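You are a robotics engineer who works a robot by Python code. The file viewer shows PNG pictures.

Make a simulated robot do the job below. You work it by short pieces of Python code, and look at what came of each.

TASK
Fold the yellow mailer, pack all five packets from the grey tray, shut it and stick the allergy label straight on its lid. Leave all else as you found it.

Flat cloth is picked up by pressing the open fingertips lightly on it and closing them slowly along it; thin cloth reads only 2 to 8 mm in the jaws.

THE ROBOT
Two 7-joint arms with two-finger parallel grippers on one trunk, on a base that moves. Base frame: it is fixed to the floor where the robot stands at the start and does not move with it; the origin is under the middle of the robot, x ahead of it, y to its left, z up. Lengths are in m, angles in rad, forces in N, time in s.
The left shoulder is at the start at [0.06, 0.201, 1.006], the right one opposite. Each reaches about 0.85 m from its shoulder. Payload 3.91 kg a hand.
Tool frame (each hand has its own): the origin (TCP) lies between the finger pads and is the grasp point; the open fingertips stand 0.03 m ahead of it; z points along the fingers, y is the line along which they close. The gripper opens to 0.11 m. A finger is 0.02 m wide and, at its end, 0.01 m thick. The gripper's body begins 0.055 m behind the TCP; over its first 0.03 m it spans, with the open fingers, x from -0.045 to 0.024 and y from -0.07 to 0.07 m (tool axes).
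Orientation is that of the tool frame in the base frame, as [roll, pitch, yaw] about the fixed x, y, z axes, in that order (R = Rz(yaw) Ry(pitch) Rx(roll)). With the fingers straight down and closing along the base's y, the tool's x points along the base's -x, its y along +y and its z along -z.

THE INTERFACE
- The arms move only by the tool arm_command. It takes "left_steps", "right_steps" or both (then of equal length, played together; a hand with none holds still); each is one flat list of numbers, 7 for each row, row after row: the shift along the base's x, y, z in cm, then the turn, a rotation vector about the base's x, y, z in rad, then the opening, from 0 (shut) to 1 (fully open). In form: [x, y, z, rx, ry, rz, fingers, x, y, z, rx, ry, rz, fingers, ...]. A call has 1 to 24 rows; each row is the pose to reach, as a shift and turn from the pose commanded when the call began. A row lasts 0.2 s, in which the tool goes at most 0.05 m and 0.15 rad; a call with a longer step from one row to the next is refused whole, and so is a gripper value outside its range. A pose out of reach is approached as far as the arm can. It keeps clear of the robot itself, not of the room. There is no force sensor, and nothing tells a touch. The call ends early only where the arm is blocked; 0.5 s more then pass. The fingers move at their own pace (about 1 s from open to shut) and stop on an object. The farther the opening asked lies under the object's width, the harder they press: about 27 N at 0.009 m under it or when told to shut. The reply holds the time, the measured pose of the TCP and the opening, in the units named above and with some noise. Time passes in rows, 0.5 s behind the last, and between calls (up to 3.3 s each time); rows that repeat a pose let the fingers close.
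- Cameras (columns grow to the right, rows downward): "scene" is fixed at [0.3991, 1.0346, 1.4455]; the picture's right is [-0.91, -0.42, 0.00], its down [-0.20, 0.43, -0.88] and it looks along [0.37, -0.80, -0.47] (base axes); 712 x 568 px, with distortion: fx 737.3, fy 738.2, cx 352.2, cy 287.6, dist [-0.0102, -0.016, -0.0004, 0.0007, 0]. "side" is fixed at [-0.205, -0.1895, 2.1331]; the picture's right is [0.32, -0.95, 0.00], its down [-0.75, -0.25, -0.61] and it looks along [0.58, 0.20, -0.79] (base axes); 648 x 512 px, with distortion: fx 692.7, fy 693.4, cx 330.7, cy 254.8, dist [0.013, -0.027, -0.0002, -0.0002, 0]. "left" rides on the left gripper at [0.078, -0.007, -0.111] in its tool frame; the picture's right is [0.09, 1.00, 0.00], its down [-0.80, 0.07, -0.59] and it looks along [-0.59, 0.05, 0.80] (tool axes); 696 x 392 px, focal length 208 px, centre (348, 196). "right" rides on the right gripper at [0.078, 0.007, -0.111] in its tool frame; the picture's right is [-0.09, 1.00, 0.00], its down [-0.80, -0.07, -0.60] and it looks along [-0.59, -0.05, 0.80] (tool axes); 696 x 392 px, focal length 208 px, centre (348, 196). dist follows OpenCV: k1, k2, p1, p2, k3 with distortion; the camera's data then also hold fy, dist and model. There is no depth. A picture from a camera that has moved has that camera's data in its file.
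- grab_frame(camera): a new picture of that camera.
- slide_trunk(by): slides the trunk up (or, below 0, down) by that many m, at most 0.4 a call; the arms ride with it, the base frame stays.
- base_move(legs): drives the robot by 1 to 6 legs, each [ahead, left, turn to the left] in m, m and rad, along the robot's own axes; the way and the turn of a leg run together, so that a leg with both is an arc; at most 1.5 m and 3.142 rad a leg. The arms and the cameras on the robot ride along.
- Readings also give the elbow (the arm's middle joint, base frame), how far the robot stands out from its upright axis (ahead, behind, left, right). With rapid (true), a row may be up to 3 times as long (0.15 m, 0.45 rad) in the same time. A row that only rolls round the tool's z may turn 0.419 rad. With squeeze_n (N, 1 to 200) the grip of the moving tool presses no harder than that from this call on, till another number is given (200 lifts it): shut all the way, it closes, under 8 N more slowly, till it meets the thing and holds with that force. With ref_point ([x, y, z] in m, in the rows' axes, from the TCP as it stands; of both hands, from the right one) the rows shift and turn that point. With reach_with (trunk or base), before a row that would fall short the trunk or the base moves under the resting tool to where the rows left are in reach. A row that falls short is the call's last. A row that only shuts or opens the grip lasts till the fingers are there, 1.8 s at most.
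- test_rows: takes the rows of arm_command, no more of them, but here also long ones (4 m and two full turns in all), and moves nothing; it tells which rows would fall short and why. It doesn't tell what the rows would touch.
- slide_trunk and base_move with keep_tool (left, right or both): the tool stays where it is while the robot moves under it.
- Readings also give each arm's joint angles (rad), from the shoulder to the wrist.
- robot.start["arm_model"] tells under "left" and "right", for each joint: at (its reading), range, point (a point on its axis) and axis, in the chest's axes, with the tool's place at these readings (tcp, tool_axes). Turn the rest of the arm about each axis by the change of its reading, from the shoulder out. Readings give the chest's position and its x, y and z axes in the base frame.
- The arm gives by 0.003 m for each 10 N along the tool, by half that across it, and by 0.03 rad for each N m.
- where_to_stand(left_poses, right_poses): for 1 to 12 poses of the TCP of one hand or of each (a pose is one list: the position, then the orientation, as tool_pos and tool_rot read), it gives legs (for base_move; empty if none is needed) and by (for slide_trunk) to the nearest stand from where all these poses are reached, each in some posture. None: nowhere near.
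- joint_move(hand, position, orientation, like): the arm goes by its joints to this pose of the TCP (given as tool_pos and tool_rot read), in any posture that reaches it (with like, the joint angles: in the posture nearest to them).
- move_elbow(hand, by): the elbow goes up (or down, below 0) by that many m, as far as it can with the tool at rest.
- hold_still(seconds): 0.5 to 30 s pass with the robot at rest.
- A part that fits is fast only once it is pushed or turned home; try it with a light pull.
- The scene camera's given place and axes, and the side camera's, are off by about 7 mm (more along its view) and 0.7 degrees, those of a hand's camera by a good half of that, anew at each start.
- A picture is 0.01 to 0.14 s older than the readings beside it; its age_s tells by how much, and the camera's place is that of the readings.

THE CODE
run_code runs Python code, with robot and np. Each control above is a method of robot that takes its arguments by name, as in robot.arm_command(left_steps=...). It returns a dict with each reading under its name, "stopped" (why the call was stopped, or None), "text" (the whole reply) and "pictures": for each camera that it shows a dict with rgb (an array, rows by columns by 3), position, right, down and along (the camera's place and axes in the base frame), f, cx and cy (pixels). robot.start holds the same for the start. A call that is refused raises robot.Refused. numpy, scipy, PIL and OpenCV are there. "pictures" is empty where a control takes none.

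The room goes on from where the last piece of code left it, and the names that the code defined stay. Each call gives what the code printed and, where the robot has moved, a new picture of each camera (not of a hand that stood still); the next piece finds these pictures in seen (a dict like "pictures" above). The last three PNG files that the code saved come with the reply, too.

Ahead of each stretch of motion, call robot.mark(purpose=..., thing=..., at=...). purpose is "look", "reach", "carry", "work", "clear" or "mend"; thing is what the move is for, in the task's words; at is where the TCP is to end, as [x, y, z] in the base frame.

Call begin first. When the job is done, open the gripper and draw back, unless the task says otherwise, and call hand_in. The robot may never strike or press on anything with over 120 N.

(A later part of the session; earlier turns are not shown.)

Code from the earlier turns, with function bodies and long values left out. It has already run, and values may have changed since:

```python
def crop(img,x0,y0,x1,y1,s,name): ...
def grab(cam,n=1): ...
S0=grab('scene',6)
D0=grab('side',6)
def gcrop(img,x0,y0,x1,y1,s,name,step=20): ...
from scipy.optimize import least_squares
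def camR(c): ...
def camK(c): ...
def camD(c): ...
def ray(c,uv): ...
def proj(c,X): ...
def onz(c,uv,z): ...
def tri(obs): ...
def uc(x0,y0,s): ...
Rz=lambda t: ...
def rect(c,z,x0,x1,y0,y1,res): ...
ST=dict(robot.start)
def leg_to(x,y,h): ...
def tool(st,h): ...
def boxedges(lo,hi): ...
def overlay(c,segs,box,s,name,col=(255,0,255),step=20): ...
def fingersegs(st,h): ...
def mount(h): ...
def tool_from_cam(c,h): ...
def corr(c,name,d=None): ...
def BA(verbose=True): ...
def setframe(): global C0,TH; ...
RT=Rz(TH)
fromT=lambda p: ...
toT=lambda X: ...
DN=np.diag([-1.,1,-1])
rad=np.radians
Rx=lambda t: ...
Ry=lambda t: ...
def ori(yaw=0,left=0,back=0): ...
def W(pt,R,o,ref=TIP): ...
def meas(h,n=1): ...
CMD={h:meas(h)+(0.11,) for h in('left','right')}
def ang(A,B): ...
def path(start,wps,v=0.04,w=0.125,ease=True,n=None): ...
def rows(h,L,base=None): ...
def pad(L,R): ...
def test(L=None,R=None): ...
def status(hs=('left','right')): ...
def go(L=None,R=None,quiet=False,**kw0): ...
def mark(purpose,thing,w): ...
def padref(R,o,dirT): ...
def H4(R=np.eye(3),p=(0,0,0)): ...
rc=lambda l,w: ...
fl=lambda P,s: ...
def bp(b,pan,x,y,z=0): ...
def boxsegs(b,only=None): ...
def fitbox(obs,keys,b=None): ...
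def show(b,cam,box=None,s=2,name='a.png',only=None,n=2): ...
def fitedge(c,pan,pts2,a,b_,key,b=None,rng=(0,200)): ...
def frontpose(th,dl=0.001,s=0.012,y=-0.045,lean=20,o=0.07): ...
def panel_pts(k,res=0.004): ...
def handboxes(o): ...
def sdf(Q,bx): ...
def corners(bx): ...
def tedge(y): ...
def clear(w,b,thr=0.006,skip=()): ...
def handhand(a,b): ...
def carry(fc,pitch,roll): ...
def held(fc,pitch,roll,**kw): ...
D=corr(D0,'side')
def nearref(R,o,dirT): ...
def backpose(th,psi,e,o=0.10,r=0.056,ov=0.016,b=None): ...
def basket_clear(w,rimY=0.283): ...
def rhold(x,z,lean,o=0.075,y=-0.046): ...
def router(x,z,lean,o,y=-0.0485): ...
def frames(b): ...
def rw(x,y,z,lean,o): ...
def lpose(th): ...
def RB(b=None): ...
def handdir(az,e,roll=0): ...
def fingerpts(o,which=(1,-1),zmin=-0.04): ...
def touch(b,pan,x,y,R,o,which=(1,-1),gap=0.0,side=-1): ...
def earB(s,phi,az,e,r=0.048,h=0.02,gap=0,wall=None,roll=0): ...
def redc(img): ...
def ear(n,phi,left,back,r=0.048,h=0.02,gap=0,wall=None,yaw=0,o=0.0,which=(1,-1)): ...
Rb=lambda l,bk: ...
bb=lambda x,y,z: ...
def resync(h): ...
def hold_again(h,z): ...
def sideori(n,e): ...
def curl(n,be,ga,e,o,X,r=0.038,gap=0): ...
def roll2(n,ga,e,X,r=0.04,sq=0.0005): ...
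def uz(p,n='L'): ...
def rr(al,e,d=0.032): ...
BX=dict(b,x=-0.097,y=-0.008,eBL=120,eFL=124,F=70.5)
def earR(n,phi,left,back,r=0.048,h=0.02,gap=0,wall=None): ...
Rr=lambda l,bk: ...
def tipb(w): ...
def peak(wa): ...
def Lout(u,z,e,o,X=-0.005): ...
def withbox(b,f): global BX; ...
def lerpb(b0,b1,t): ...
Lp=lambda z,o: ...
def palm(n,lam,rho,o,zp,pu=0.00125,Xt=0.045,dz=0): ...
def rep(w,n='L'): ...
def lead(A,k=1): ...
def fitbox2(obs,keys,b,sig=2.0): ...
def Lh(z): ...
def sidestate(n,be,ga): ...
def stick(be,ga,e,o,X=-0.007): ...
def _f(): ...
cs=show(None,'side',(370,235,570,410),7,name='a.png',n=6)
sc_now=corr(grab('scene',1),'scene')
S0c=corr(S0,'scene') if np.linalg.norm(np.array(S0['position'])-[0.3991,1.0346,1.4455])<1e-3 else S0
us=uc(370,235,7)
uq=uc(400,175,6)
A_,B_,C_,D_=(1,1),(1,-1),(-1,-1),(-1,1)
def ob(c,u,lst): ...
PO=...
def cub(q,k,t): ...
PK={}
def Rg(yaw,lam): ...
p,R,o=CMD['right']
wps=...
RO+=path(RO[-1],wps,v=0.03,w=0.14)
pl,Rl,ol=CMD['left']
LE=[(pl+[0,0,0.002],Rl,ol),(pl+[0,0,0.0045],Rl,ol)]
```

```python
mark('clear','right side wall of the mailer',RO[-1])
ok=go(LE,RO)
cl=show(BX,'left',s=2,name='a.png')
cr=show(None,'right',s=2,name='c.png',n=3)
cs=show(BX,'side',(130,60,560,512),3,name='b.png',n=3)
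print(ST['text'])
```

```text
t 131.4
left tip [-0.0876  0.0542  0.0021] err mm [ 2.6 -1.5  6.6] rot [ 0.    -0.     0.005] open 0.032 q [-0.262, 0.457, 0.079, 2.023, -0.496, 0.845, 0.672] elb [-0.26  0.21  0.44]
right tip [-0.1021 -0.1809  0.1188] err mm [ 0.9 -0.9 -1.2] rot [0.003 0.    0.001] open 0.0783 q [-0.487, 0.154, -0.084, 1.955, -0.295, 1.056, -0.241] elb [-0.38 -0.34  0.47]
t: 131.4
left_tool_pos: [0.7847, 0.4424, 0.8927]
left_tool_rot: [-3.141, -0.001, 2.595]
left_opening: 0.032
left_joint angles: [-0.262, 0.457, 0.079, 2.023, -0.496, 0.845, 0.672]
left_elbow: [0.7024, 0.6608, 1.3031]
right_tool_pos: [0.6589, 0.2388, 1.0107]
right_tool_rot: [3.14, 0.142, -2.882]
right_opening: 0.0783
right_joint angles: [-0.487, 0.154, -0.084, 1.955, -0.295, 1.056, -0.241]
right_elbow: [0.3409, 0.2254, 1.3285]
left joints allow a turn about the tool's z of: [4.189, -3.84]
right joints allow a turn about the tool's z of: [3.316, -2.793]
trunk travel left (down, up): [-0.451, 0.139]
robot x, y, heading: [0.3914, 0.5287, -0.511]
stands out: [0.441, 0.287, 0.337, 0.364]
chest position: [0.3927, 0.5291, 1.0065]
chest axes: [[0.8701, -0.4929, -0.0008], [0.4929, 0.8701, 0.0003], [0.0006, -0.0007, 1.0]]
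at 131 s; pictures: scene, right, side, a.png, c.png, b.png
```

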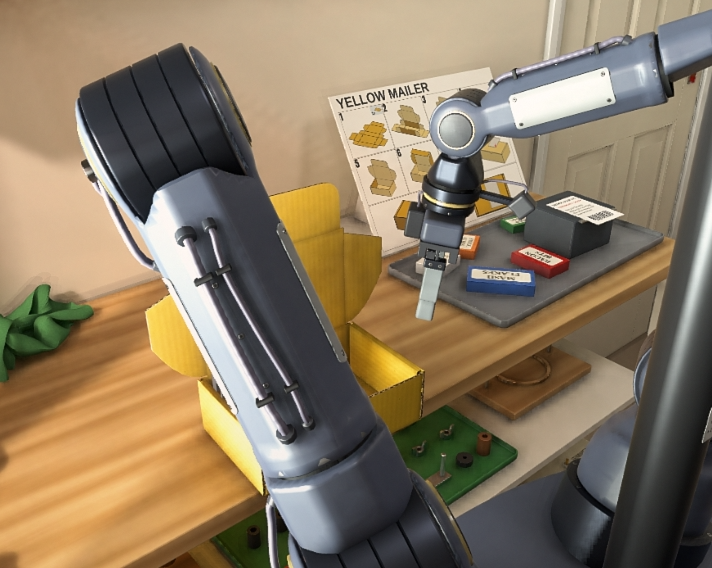

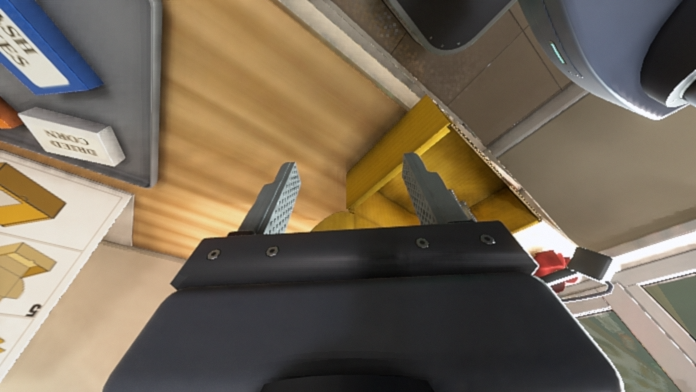

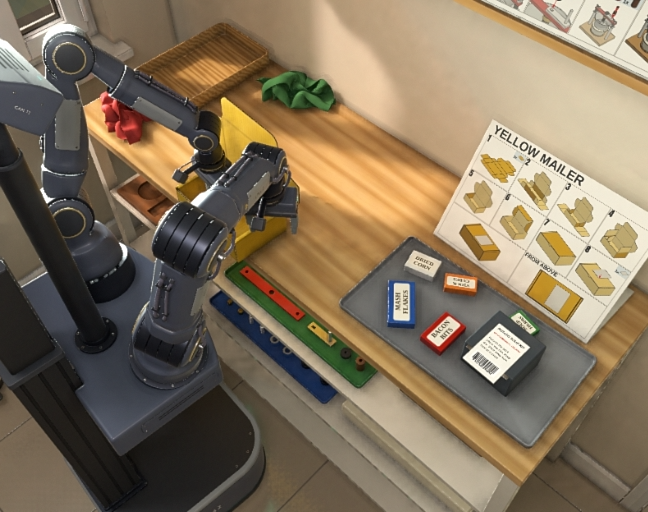

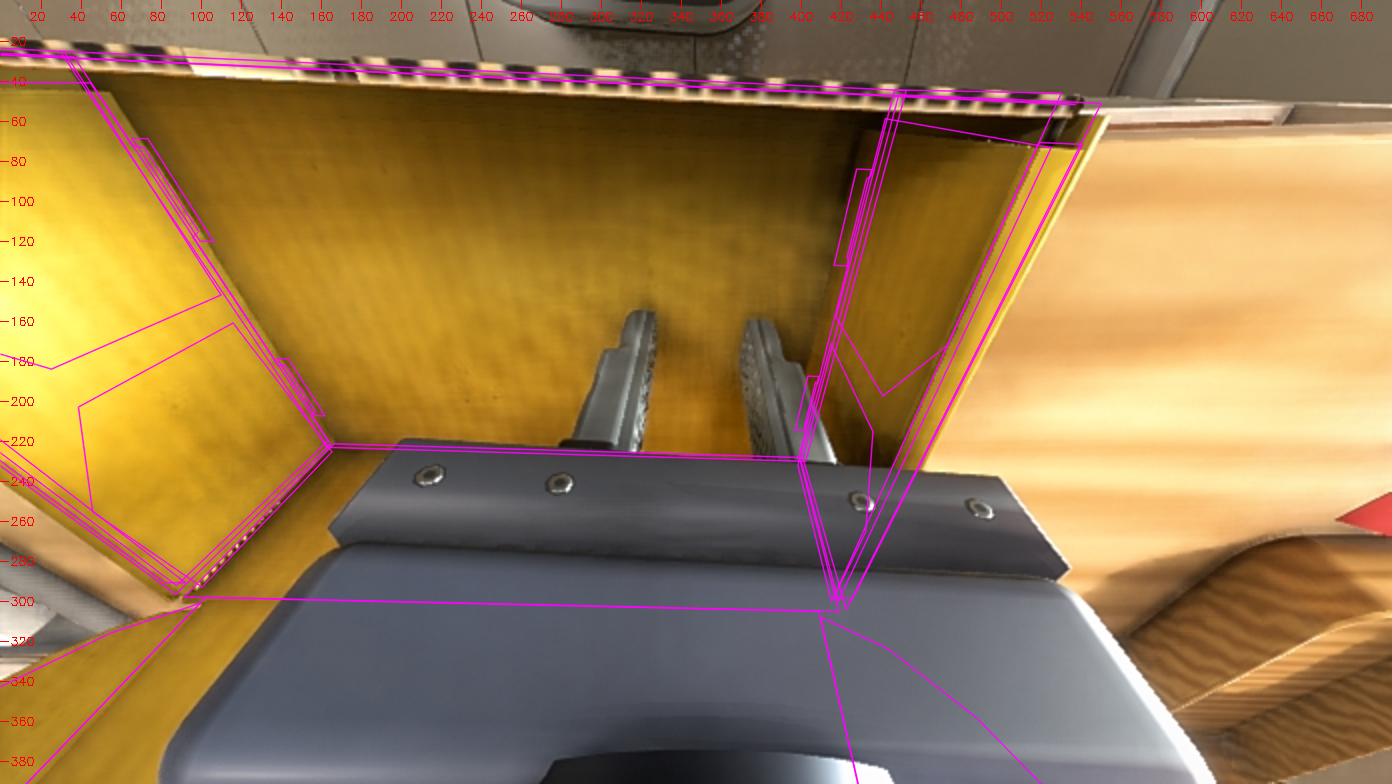

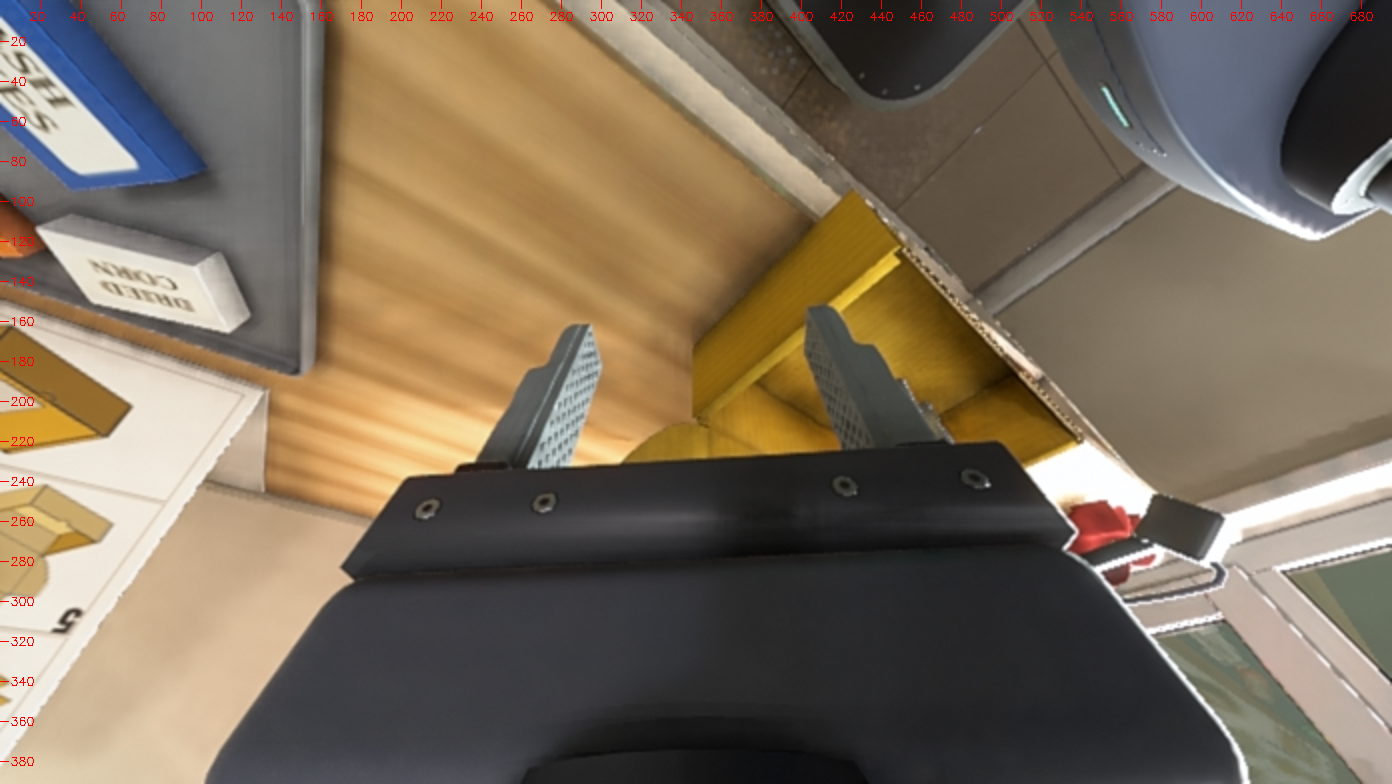

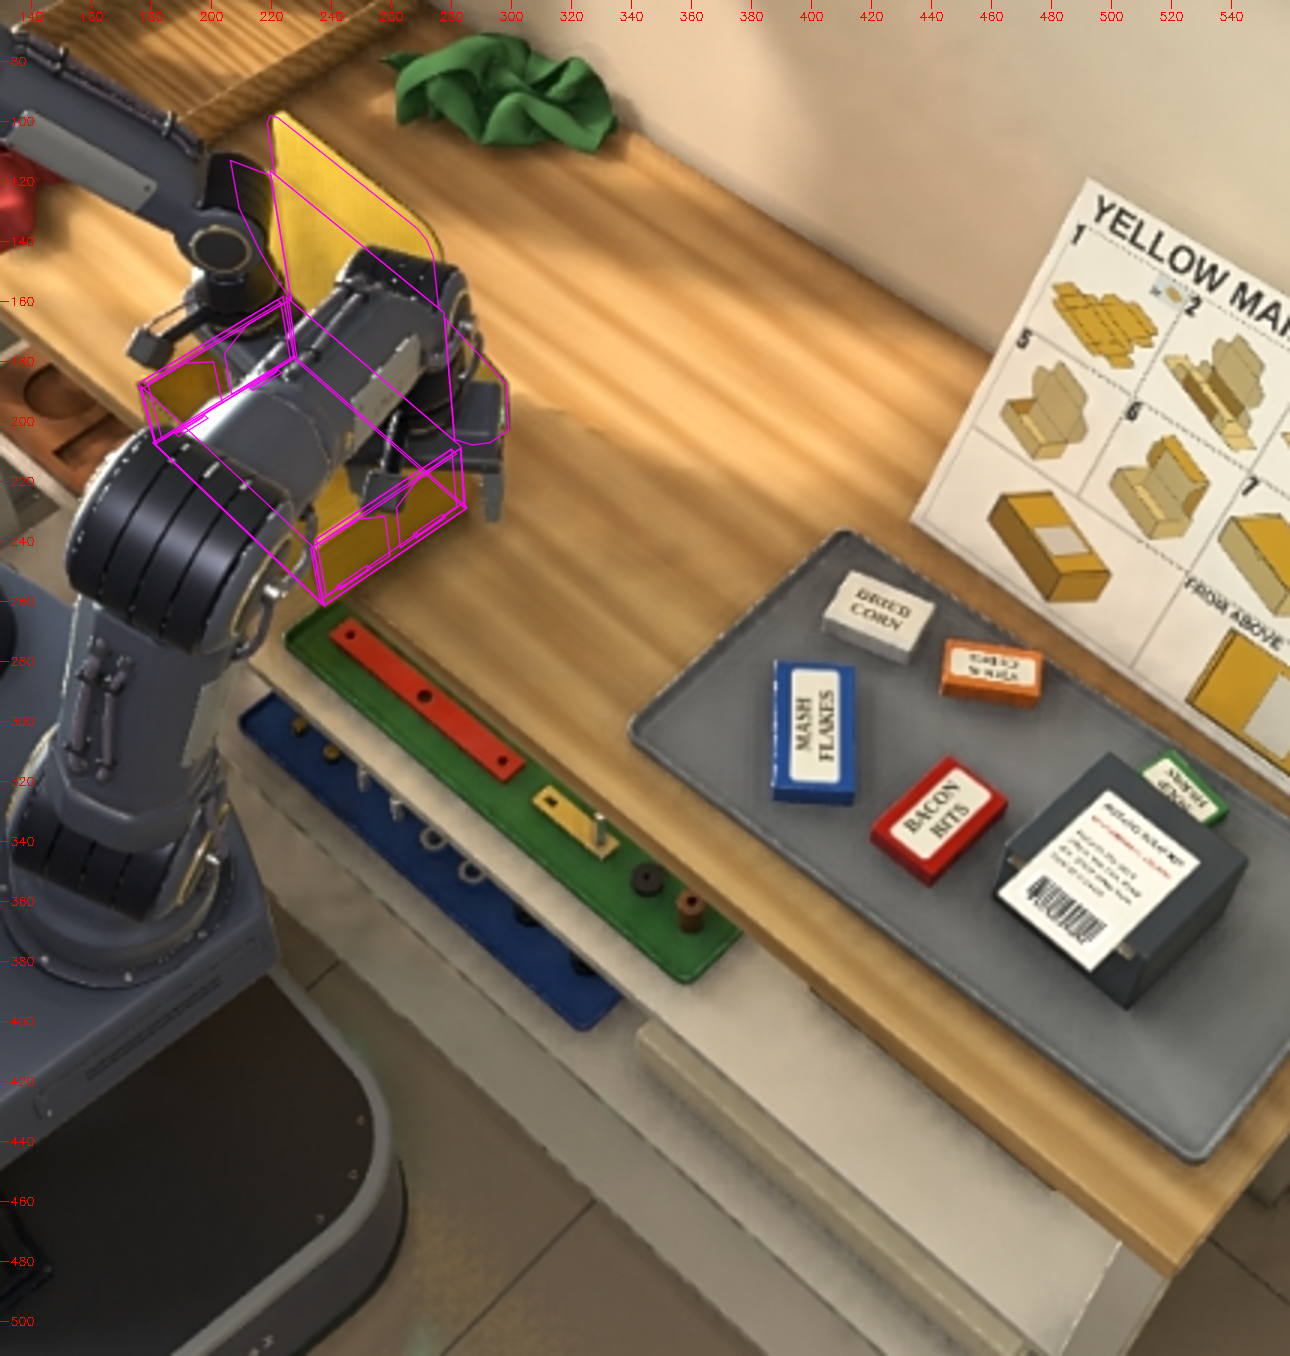

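```python
hd=-0.511;aT=np.arctan2(RT[1,0],RT[0,0]);print('robot heading in T',np.degrees(hd-aT),toT([0.3914,0.5287,0.86]))
am=robot.start['arm_model']['right'];print([j['range'] for j in am['joints']] if 'joints' in am else am)
sh=np.array([-0.012,0.28,0])
def t1(h,w,shift=sh):
    w=(w[0]+shift,w[1],w[2]);r=robot.test_rows(**{h+'_steps':rows(h,[w])});return r['text'].replace('\n',' | ')[:260]
def grasp(n,yaw,lam,o,dz=0.0035):
    q=PK[n];return W((q[0],q[1],0.0025+dz+0.01*np.sin(rad(lam))),Rg(yaw,lam),o)
print('green',t1('right',grasp('green',-9.8,8,0.08)))
print('orange',t1('right',grasp('orange',36.3,12,0.09)))
print('place',t1('right',W((0.018,-0.121,0.025),Rg(0,12),0.07)))
def Rlab(az,pit,flip=1):
    z=Rz(rad(az))@Ry(rad(pit))@[1,0,0];x=flip*np.cross([0,0,1],z);x/=np.linalg.norm(x);return np.c_[x,np.cross(z,x),z]
for az in(0,30,50):
  for fl in(1,-1):
    print(az,fl,'pick',t1('right',W((-0.005,-0.70,0.077),Rlab(az,8,fl),0.03)))
    print(az,fl,'put',t1('right',W((-0.04,-0.195,0.088),Rlab(az,15,fl),0.0)))
```

```text
robot heading in T -1.570029985542867 [-0.4772 -0.0509 -0.0018]
{'at': [0.44558, 0.03595, 0.03211, 1.46311, -0.32132, 1.50063, -0.41399], 'range': [[-2.25147, 2.25147], [-1.46608, 2.05949], [-2.56563, 2.56563], [0.03491, 2.6529], [-2.86234, 2.86234], [-2.00713, 2.00713], [-3.00197, 3.00197]], 'point': [[0.0591, -0.1463, -0.1509], [0.059, -0.2014, 0.0003], [0.0622, -0.2377, 0.0949], [0.0696, -0.3222, 0.3158], [0.1608, -0.3623, 0.3089], [0.3546, -0.4474, 0.2942], [0.3547, -0.4474, 0.2242]], 'axis': [[0.0009, 0.3429, -0.9394], [0.4307, 0.8476, 0.3099], [0.0314, -0.3573, 0.9335], [0.4016, 0.8597, 0.3155], [0.9134, -0.4013, -0.0692], [0.4023, 0.9155, 0.0004], [0.001, 0.0, -1.0]], 'slides': [False, False, False, False, False, False, False], 'tcp': [0.3548,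 -0.4474, 0.0892], 'tool_axes': [[-1.0, 0.0, -0.001], [0.0, 1.0, 0.0], [0.001, 0.0, -1.0]]}
green every row is in reach
orange every row is in reach
place right hand would fall short: row 1 (row 1: the arm would meet the other arm; short by 0.215 m and 0.436 rad; the last pose is in reach with the trunk moved by -0.1 m; with reach_with the robot looks for a place from which the rows are in reach)
0 1 pick every row is in reach
0 1 put right hand would fall short: row 1 (row 1: the arm would meet the robot's body; short by 0.097 m and 0.855 rad; the last pose is in reach with the trunk moved by 0.05 m; with reach_with the robot looks for a place from which the rows are in reach)
0 -1 pick every row is in reach
0 -1 put right hand would fall short: row 1 (row 1: the arm would meet the other arm; short by 0.107 m and 0.559 rad; the last pose is in reach with the trunk moved by 0.05 m; with reach_with the robot looks for a place from which the rows are in reach)
30 1 pick every row is in reach
30 1 put right hand would fall short: row 1 (row 1: the arm would meet the other arm; short by 0.078 m and 0.611 rad; the last pose is in reach with the trunk moved by 0.05 m; with reach_with the robot looks for a place from which the rows are in reach)
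30 -1 pick every row is in reach
30 -1 put right hand would fall short: row 1 (row 1: the arm would meet the other arm; short by 0.058 m and 0.401 rad; the last pose is in reach with the trunk moved by 0.05 m; with reach_with the robot looks for a place from which the rows are in reach)
50 1 pick every row is in reach
50 1 put right hand would fall short: row 1 (row 1: the arm would meet the other arm; short by 0.067 m and 0.471 rad; the last pose is in reach with the trunk moved by 0.05 m; with reach_with the robot looks for a place from which the rows are in reach)
50 -1 pick every row is in reach
50 -1 put right hand would fall short: row 1 (row 1: the arm would meet the other arm; short by 0.042 m and 0.314 rad; the last pose is in reach with the trunk moved by 0.05 m; with reach_with the robot looks for a place from which the rows are in reach)
at 131 s; pictures: scene, side
```

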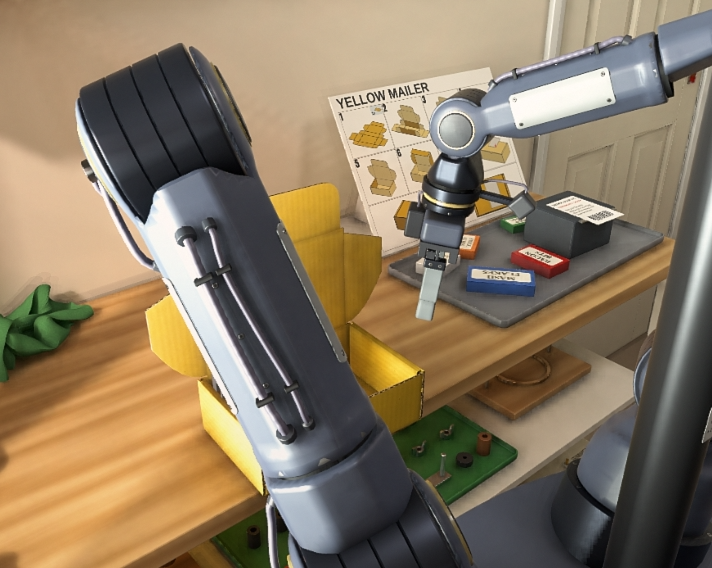

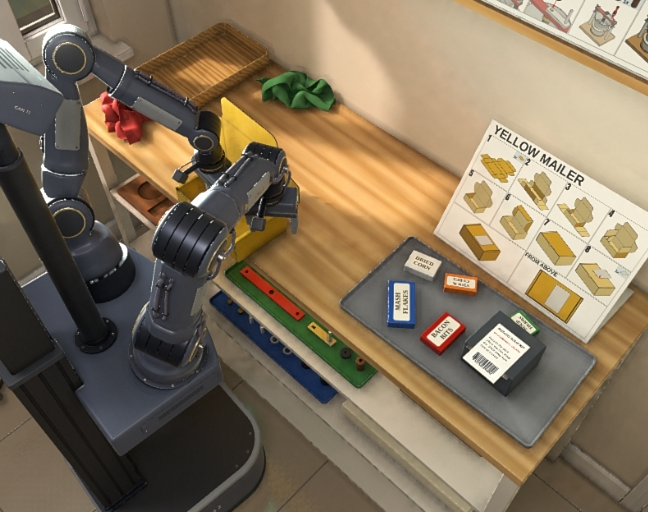

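```python
for s_ in(0.16,0.19,0.22,0.25):
    shv=np.array([-0.043*s_,s_,0])
    w=grasp('green',-9.8,8,0.08);w2=(w[0]+[0,0,0.11],w[1],w[2])
    print(s_,'green',t1('right',w,shv)[:110],'|| up',t1('right',w2,shv)[:110])
    print(s_,'label',t1('right',W((-0.005,-0.70,0.077),Rlab(45,8,-1),0.03),shv)[:100],t1('right',W((-0.005,-0.70,0.077),Rlab(45,8,1),0.03),shv)[:100])
```

```text
0.16 green every row is in reach || up every row is in reach
0.16 label every row is in reach every row is in reach
0.19 green every row is in reach || up every row is in reach
0.19 label every row is in reach every row is in reach
0.22 green every row is in reach || up every row is in reach
0.22 label every row is in reach every row is in reach
0.25 green every row is in reach || up every row is in reach
0.25 label every row is in reach every row is in reach
at 131 s; pictures: scene, side
```

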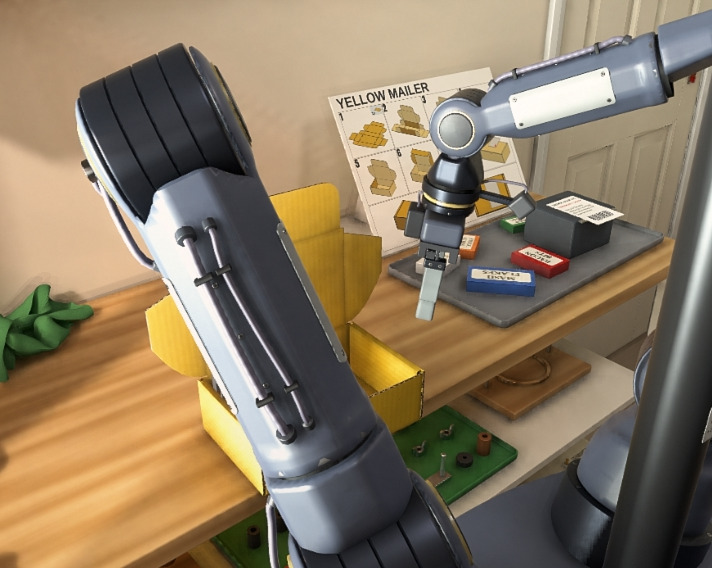

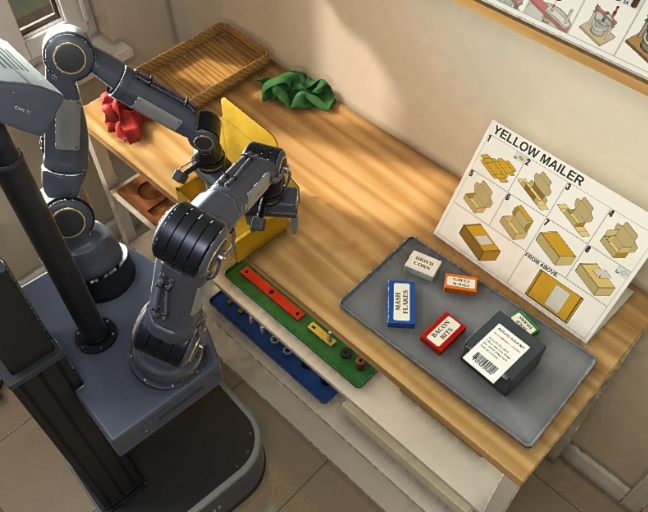

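```python
w=CMD['right'];mark('reach','packets in the grey tray',(w[0]+[0.007,-0.18,0],))
r=robot.base_move(legs=[[0.012,-0.18,0.0]],keep_tool='left')
ST.update({k:v for k,v in r.items() if k!='pictures'});print(r['text'])
status()
cl=show(BX,'left',s=2,name='a.png')
cr=corr(grab('right',3),'right')
def cubsegs(q): 
    K=[A_,B_,C_,D_];S=[]
    for i in range(4):
        S+=[(cub(q,K[i],1),cub(q,K[(i+1)%4],1)),(cub(q,K[i],0),cub(q,K[i],1)),(cub(q,K[i],0),cub(q,K[(i+1)%4],0))]
    return S
```

```text
t: 135.6
left_tool_pos: [0.7845, 0.4428, 0.8928]
left_tool_rot: [-3.141, 0.003, 2.593]
left_opening: 0.0319
left_joint angles: [0.148, 0.255, -0.047, 2.047, -0.459, 0.82, 0.079]
left_elbow: [0.5975, 0.5757, 1.3084]
right_tool_pos: [0.5816, 0.0762, 1.0112]
right_tool_rot: [3.141, 0.143, -2.874]
right_opening: 0.0783
right_joint angles: [-0.487, 0.154, -0.084, 1.955, -0.295, 1.056, -0.241]
right_elbow: [0.263, 0.0555, 1.3293]
trunk travel left (down, up): [-0.451, 0.139]
robot x, y, heading: [0.3136, 0.3623, -0.506]
stands out: [0.425, 0.287, 0.388, 0.365]
chest position: [0.314, 0.3633, 1.0063]
chest axes: [[0.8736, -0.4867, -0.0008], [0.4867, 0.8736, 0.0007], [0.0003, -0.001, 1.0]]
left tip [-0.0889  0.0541  0.0016] err mm [ 1.3 -1.5  6.1] rot [-0.001 -0.005  0.003] open 0.0319 q [0.148, 0.255, -0.047, 2.047, -0.459, 0.82, 0.079] elb [-0.32  0.09  0.45]
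right tip [-0.0955 -0.3606  0.1196] err mm [   7.5 -180.6   -0.4] rot [ 0.004 -0.003  0.008] open 0.0783 q [-0.487, 0.154, -0.084, 1.955, -0.295, 1.056, -0.241] elb [-0.37 -0.53  0.47]
at 136 s; pictures: scene, right, side, a.png
```

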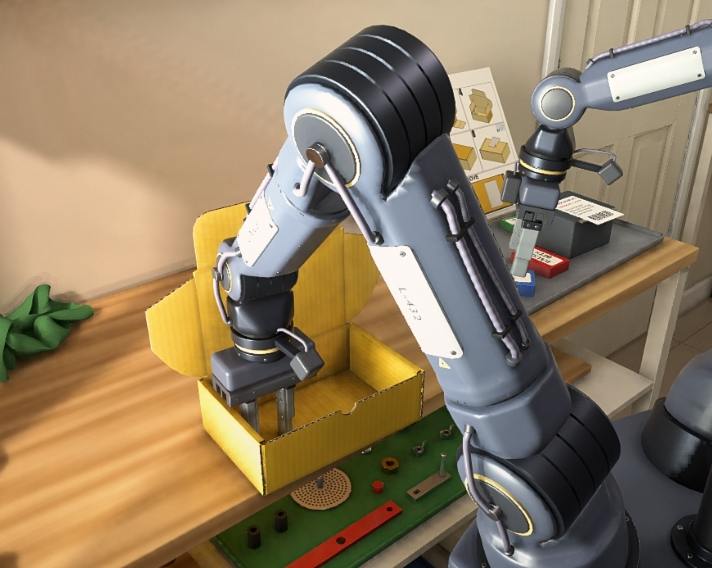

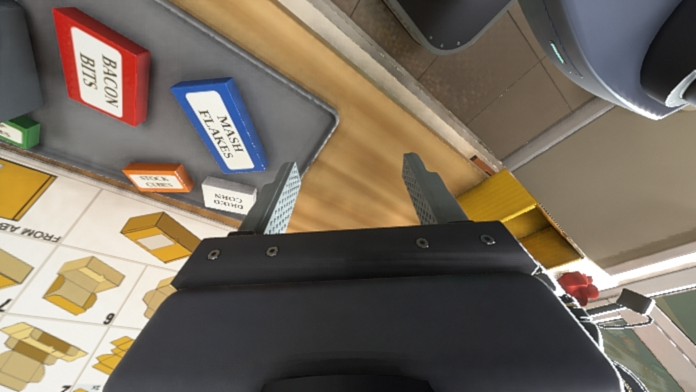

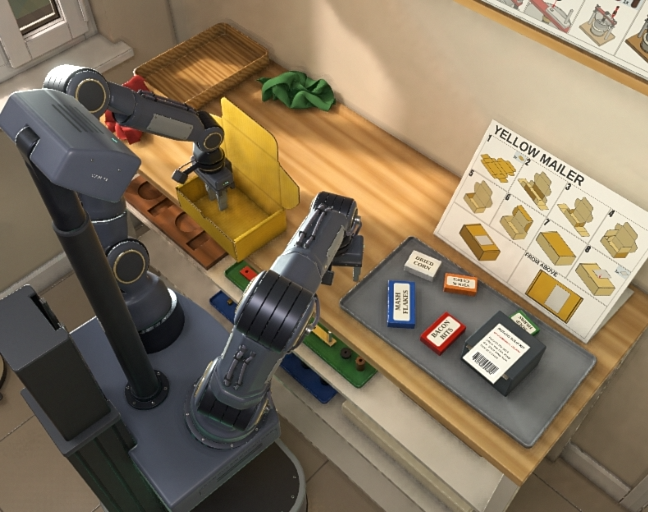

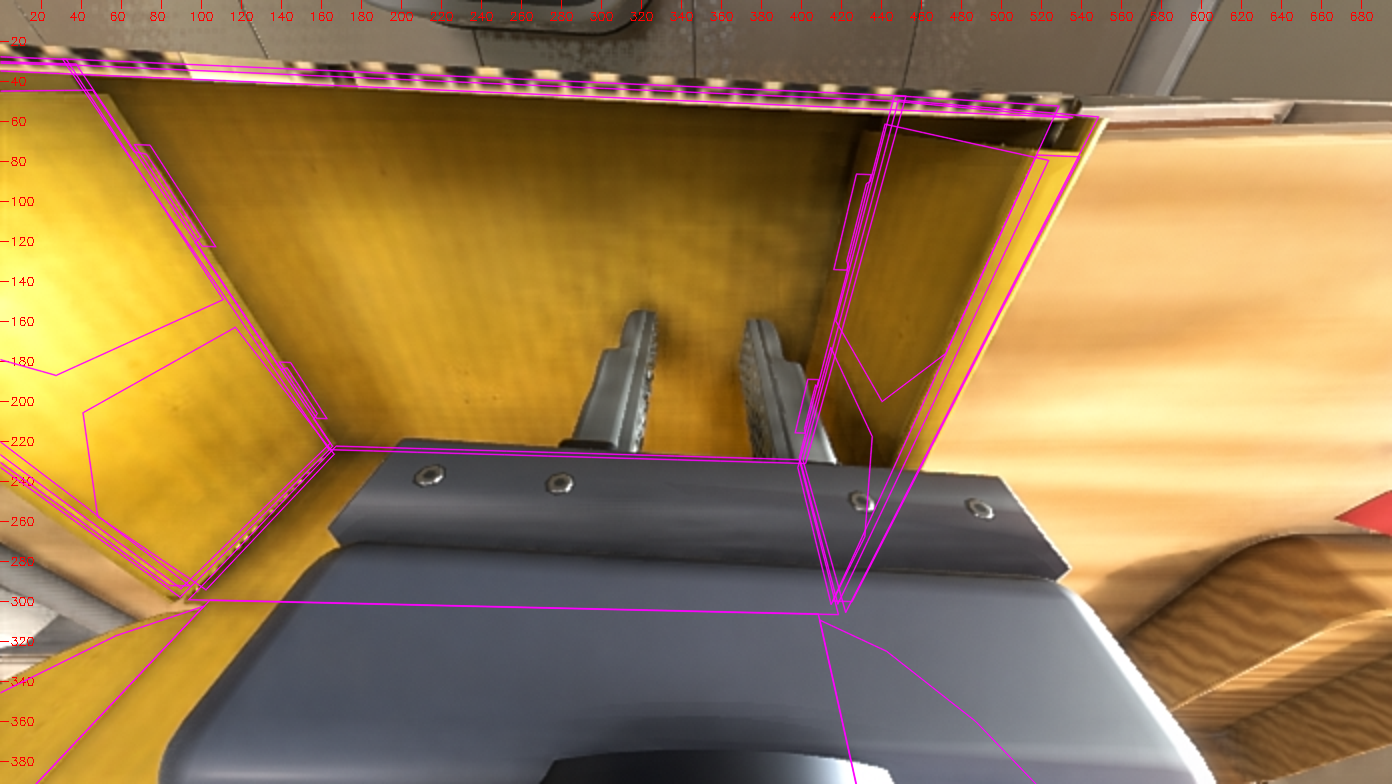

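```python
resync('right')
def pksegs(names): return [(fromT(a),fromT(b)) for n in names for a,b in cubsegs(PK[n])]
overlay(cr,pksegs(PK),(0,0,350,250),4,'c.png')
```

```text
at 136 s; pictures: c.png
```

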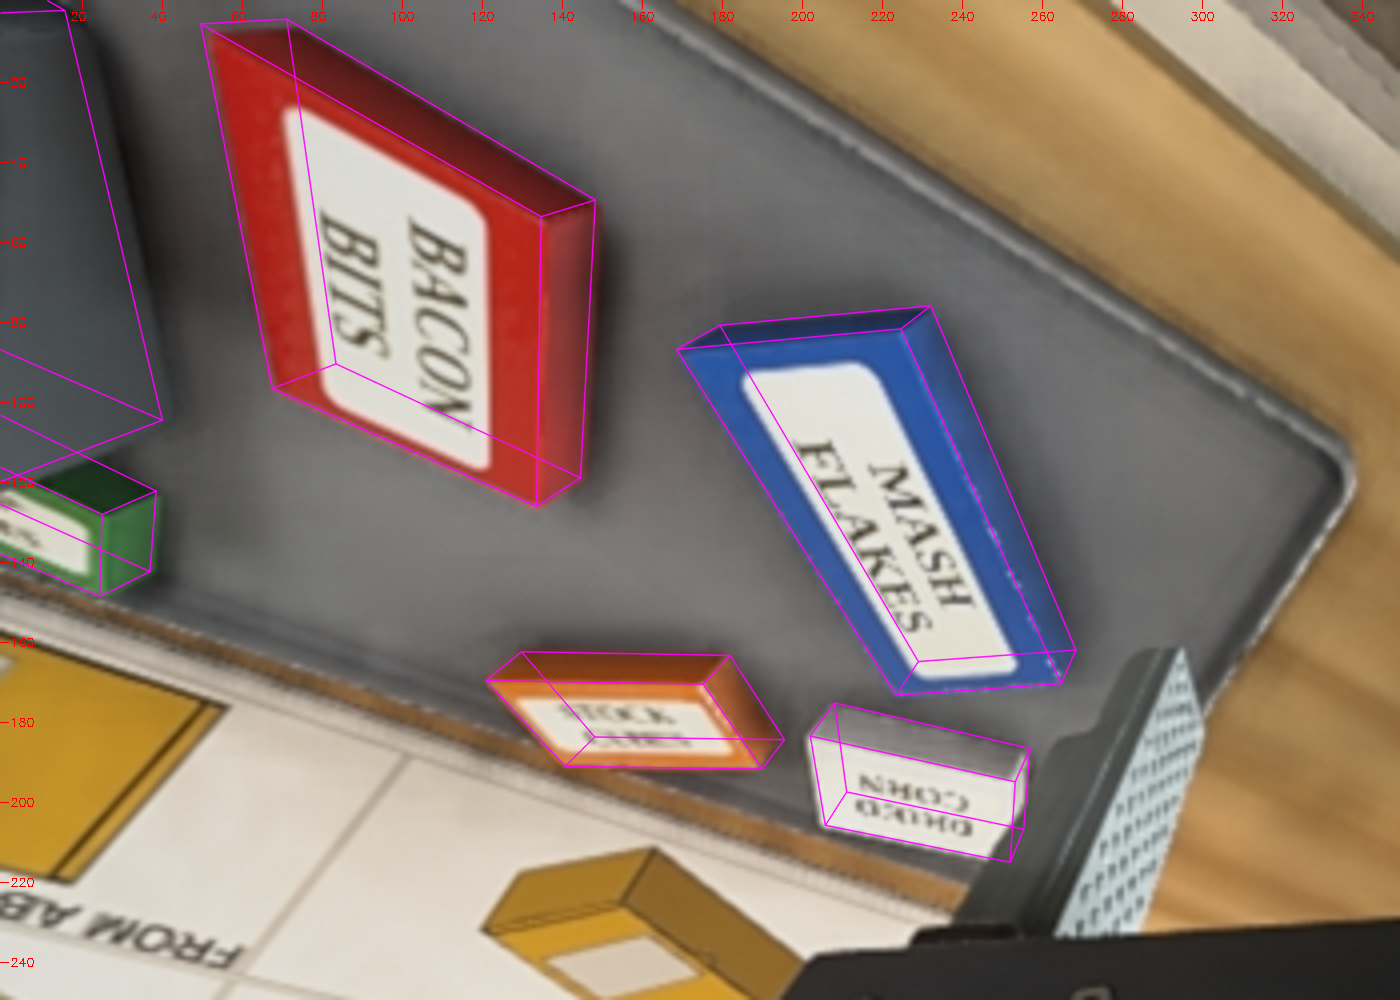

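```python
p,R,o=CMD['left'];p=p+[0,0,-0.001]
d=np.array([0.083,-0.155,0])
LD=[(p+d*t,R,o) for t in(0.02,0.1,0.24,0.42,0.6,0.77,0.9,0.98,1.0)]
g=grasp('blue',42.5,8,0.078)
RG=path(CMD['right'],[(g[0]+[-0.015,0.015,0.075],g[1],g[2]),(g[0]+[0,0,0.03],g[1],g[2]),g],v=0.03)
RG+=[(g[0],g[1],0.051)]
print(len(LD),len(RG));test(LD,RG)
mark('reach','blue packet (the left hand slides the mailer onto the table)',g)
ok=go(LD,RG)
BX.update(x=BX['x']+d[0],y=BX['y']+d[1])
cl=show(BX,'left',s=2,name='a.png')
cr=show(None,'right',(150,50,550,270),3,name='c.png')
cs=show(BX,'side',(220,100,460,340),5,name='b.png')
```

```text
9 10
every row is in reach
STOPPED t: 137.0
left_tool_pos: [0.7865, 0.3813, 0.8922]
left_tool_rot: [3.14, 0.0, 2.594]
left_opening: 0.032
left_joint angles: [0.021, 0.356, -0.009, 1.977, -0.471, 0.855, 0.253]
left_elbow: [0.6229, 0.5486, 1.3034]
right_tool_pos: [0.6148, -0.0106, 0.9928]
right_tool_rot: [3.139, 0.139, -2.875]
right_opening: 0.0783
right_joint angles: [-0.307, 0.286, -0.159, 1.777, -0.253, 1.037, -0.51]
right_elbow: [0.307, 0.041, 1.3217]
left joints allow a turn about the tool's z of: [3.491, -4.189]
right joints allow a turn about the tool's z of: [4.712, -2.618]
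trunk travel left (down, up): [-0.451, 0.139]
robot x, y, heading: [0.3137, 0.3624, -0.506]
stands out: [0.496, 0.287, 0.378, 0.351]
chest position: [0.3144, 0.3648, 1.0062]
chest axes: [[0.8736, -0.4867, -0.0014], [0.4867, 0.8736, -0.0002], [0.0013, -0.0005, 1.0]]
stopped in row 6 (left hand): the arm was blocked; the commanded pose is now the measured one
left tip [-0.0593  0.0028  0.001 ] err mm [-52.2 102.2   6.5] rot [0.002 0.001 0.004] open 0.032 q [0.021, 0.356, -0.009, 1.977, -0.471, 0.855, 0.253] elb [-0.28  0.07  0.44]
right tip [-0.0252 -0.4211  0.0998] err mm [-37.6  38.4  92.4] rot [0.002 0.004 0.004] open 0.0783 q [-0.307, 0.286, -0.159, 1.777, -0.253, 1.037, -0.51] elb [-0.33 -0.52  0.46]
at 137 s; pictures: scene, right, left, side, a.png, c.png, b.png
```

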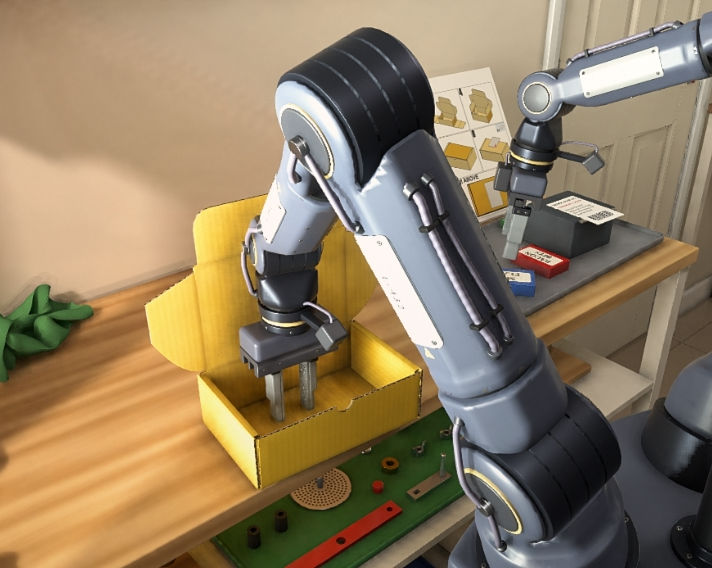

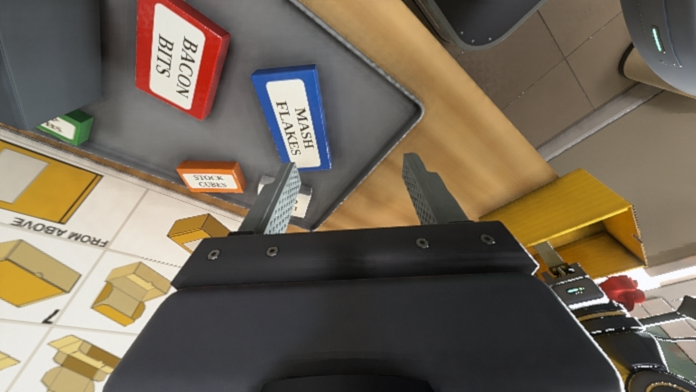

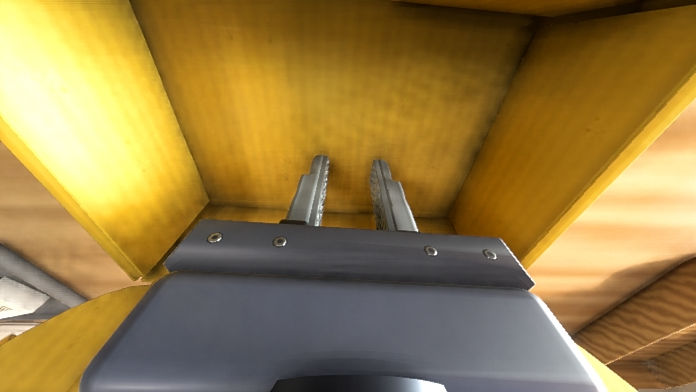

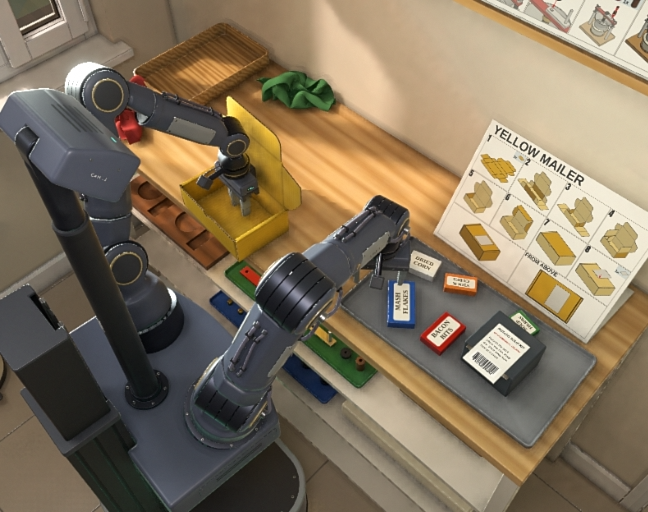

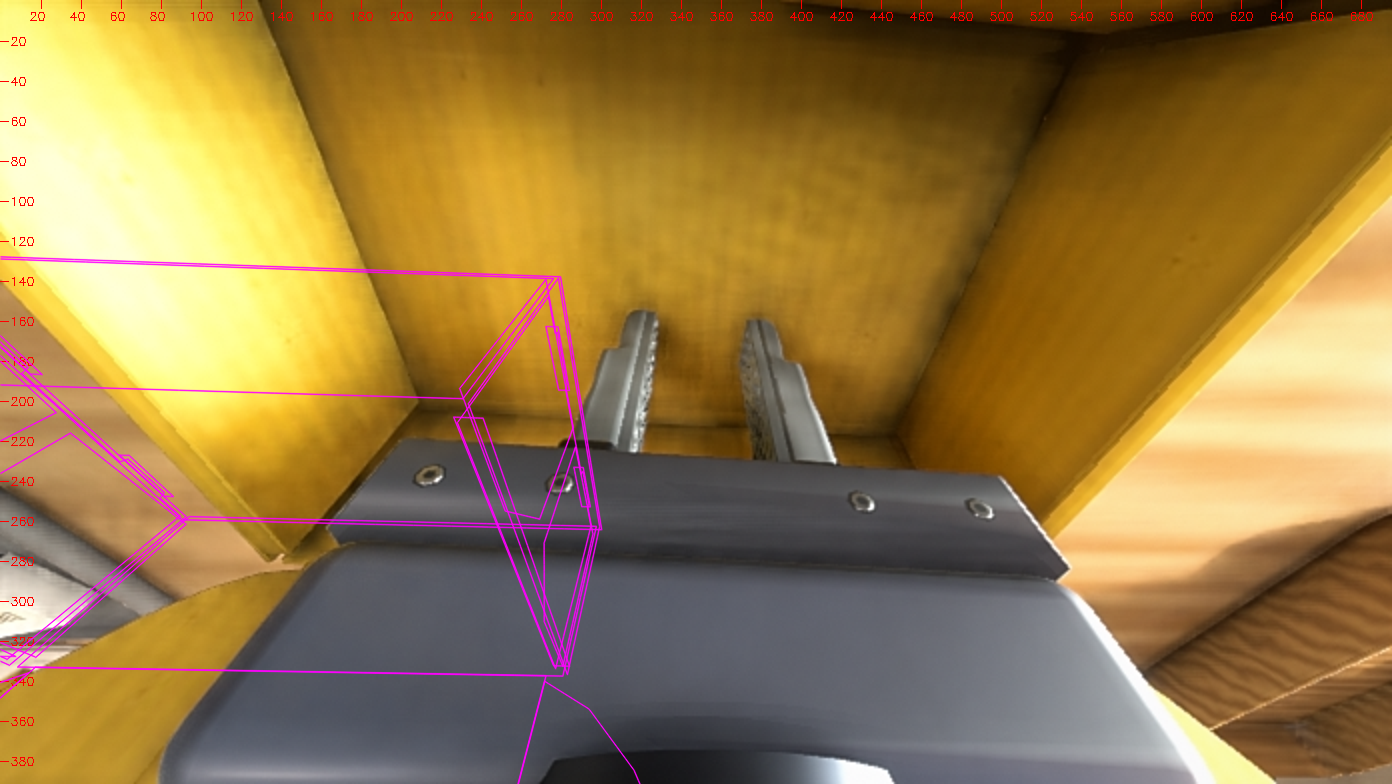

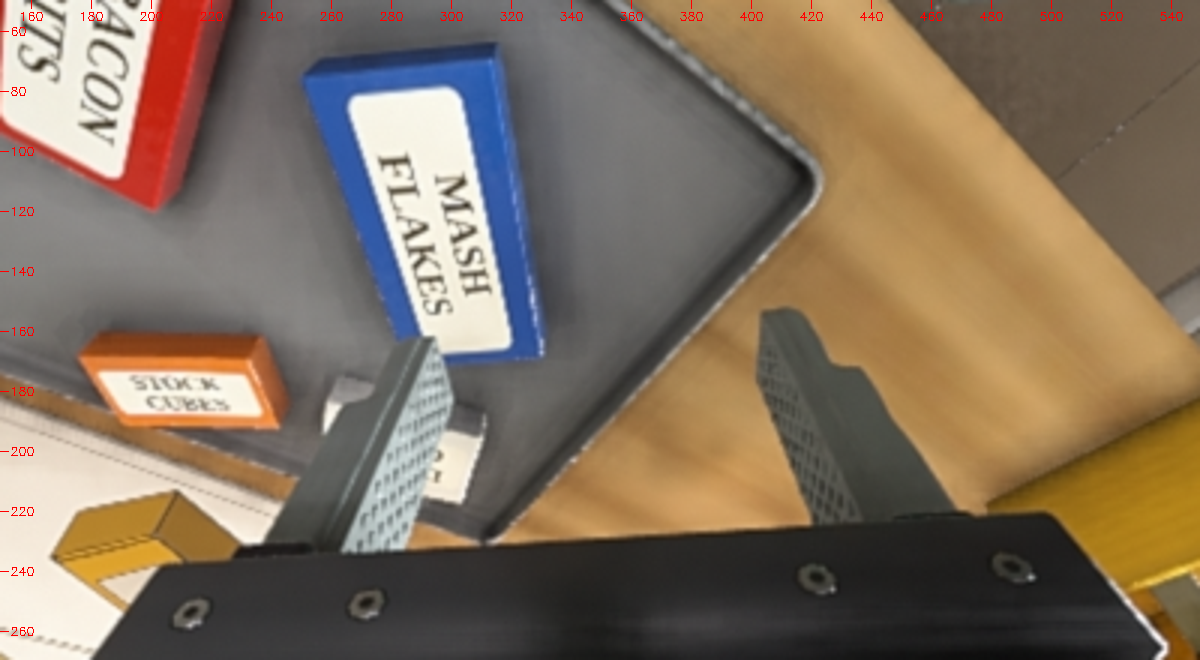

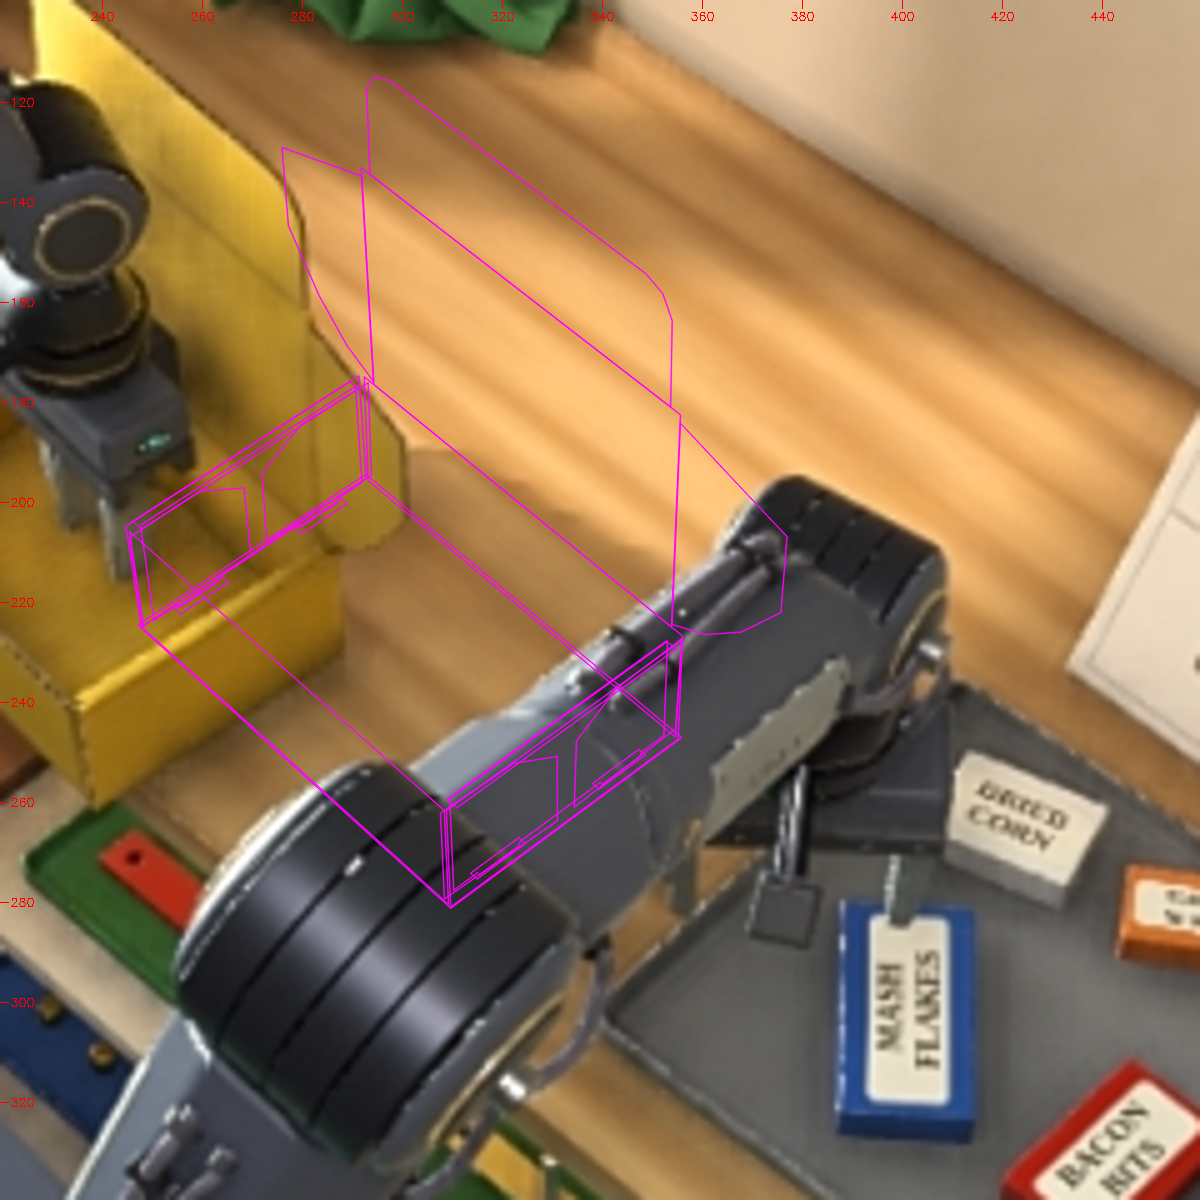

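```python
BX.update(x=BX['x']-d[0],y=BX['y']-d[1]);resync('left');resync('right')
c2=show(None,'scene',(180,300,440,500),5,name='a.png',n=3)
cs=show(None,'side',(165,160,310,275),8,name='b.png',n=3)
```

```text
at 137 s; pictures: a.png, b.png
```

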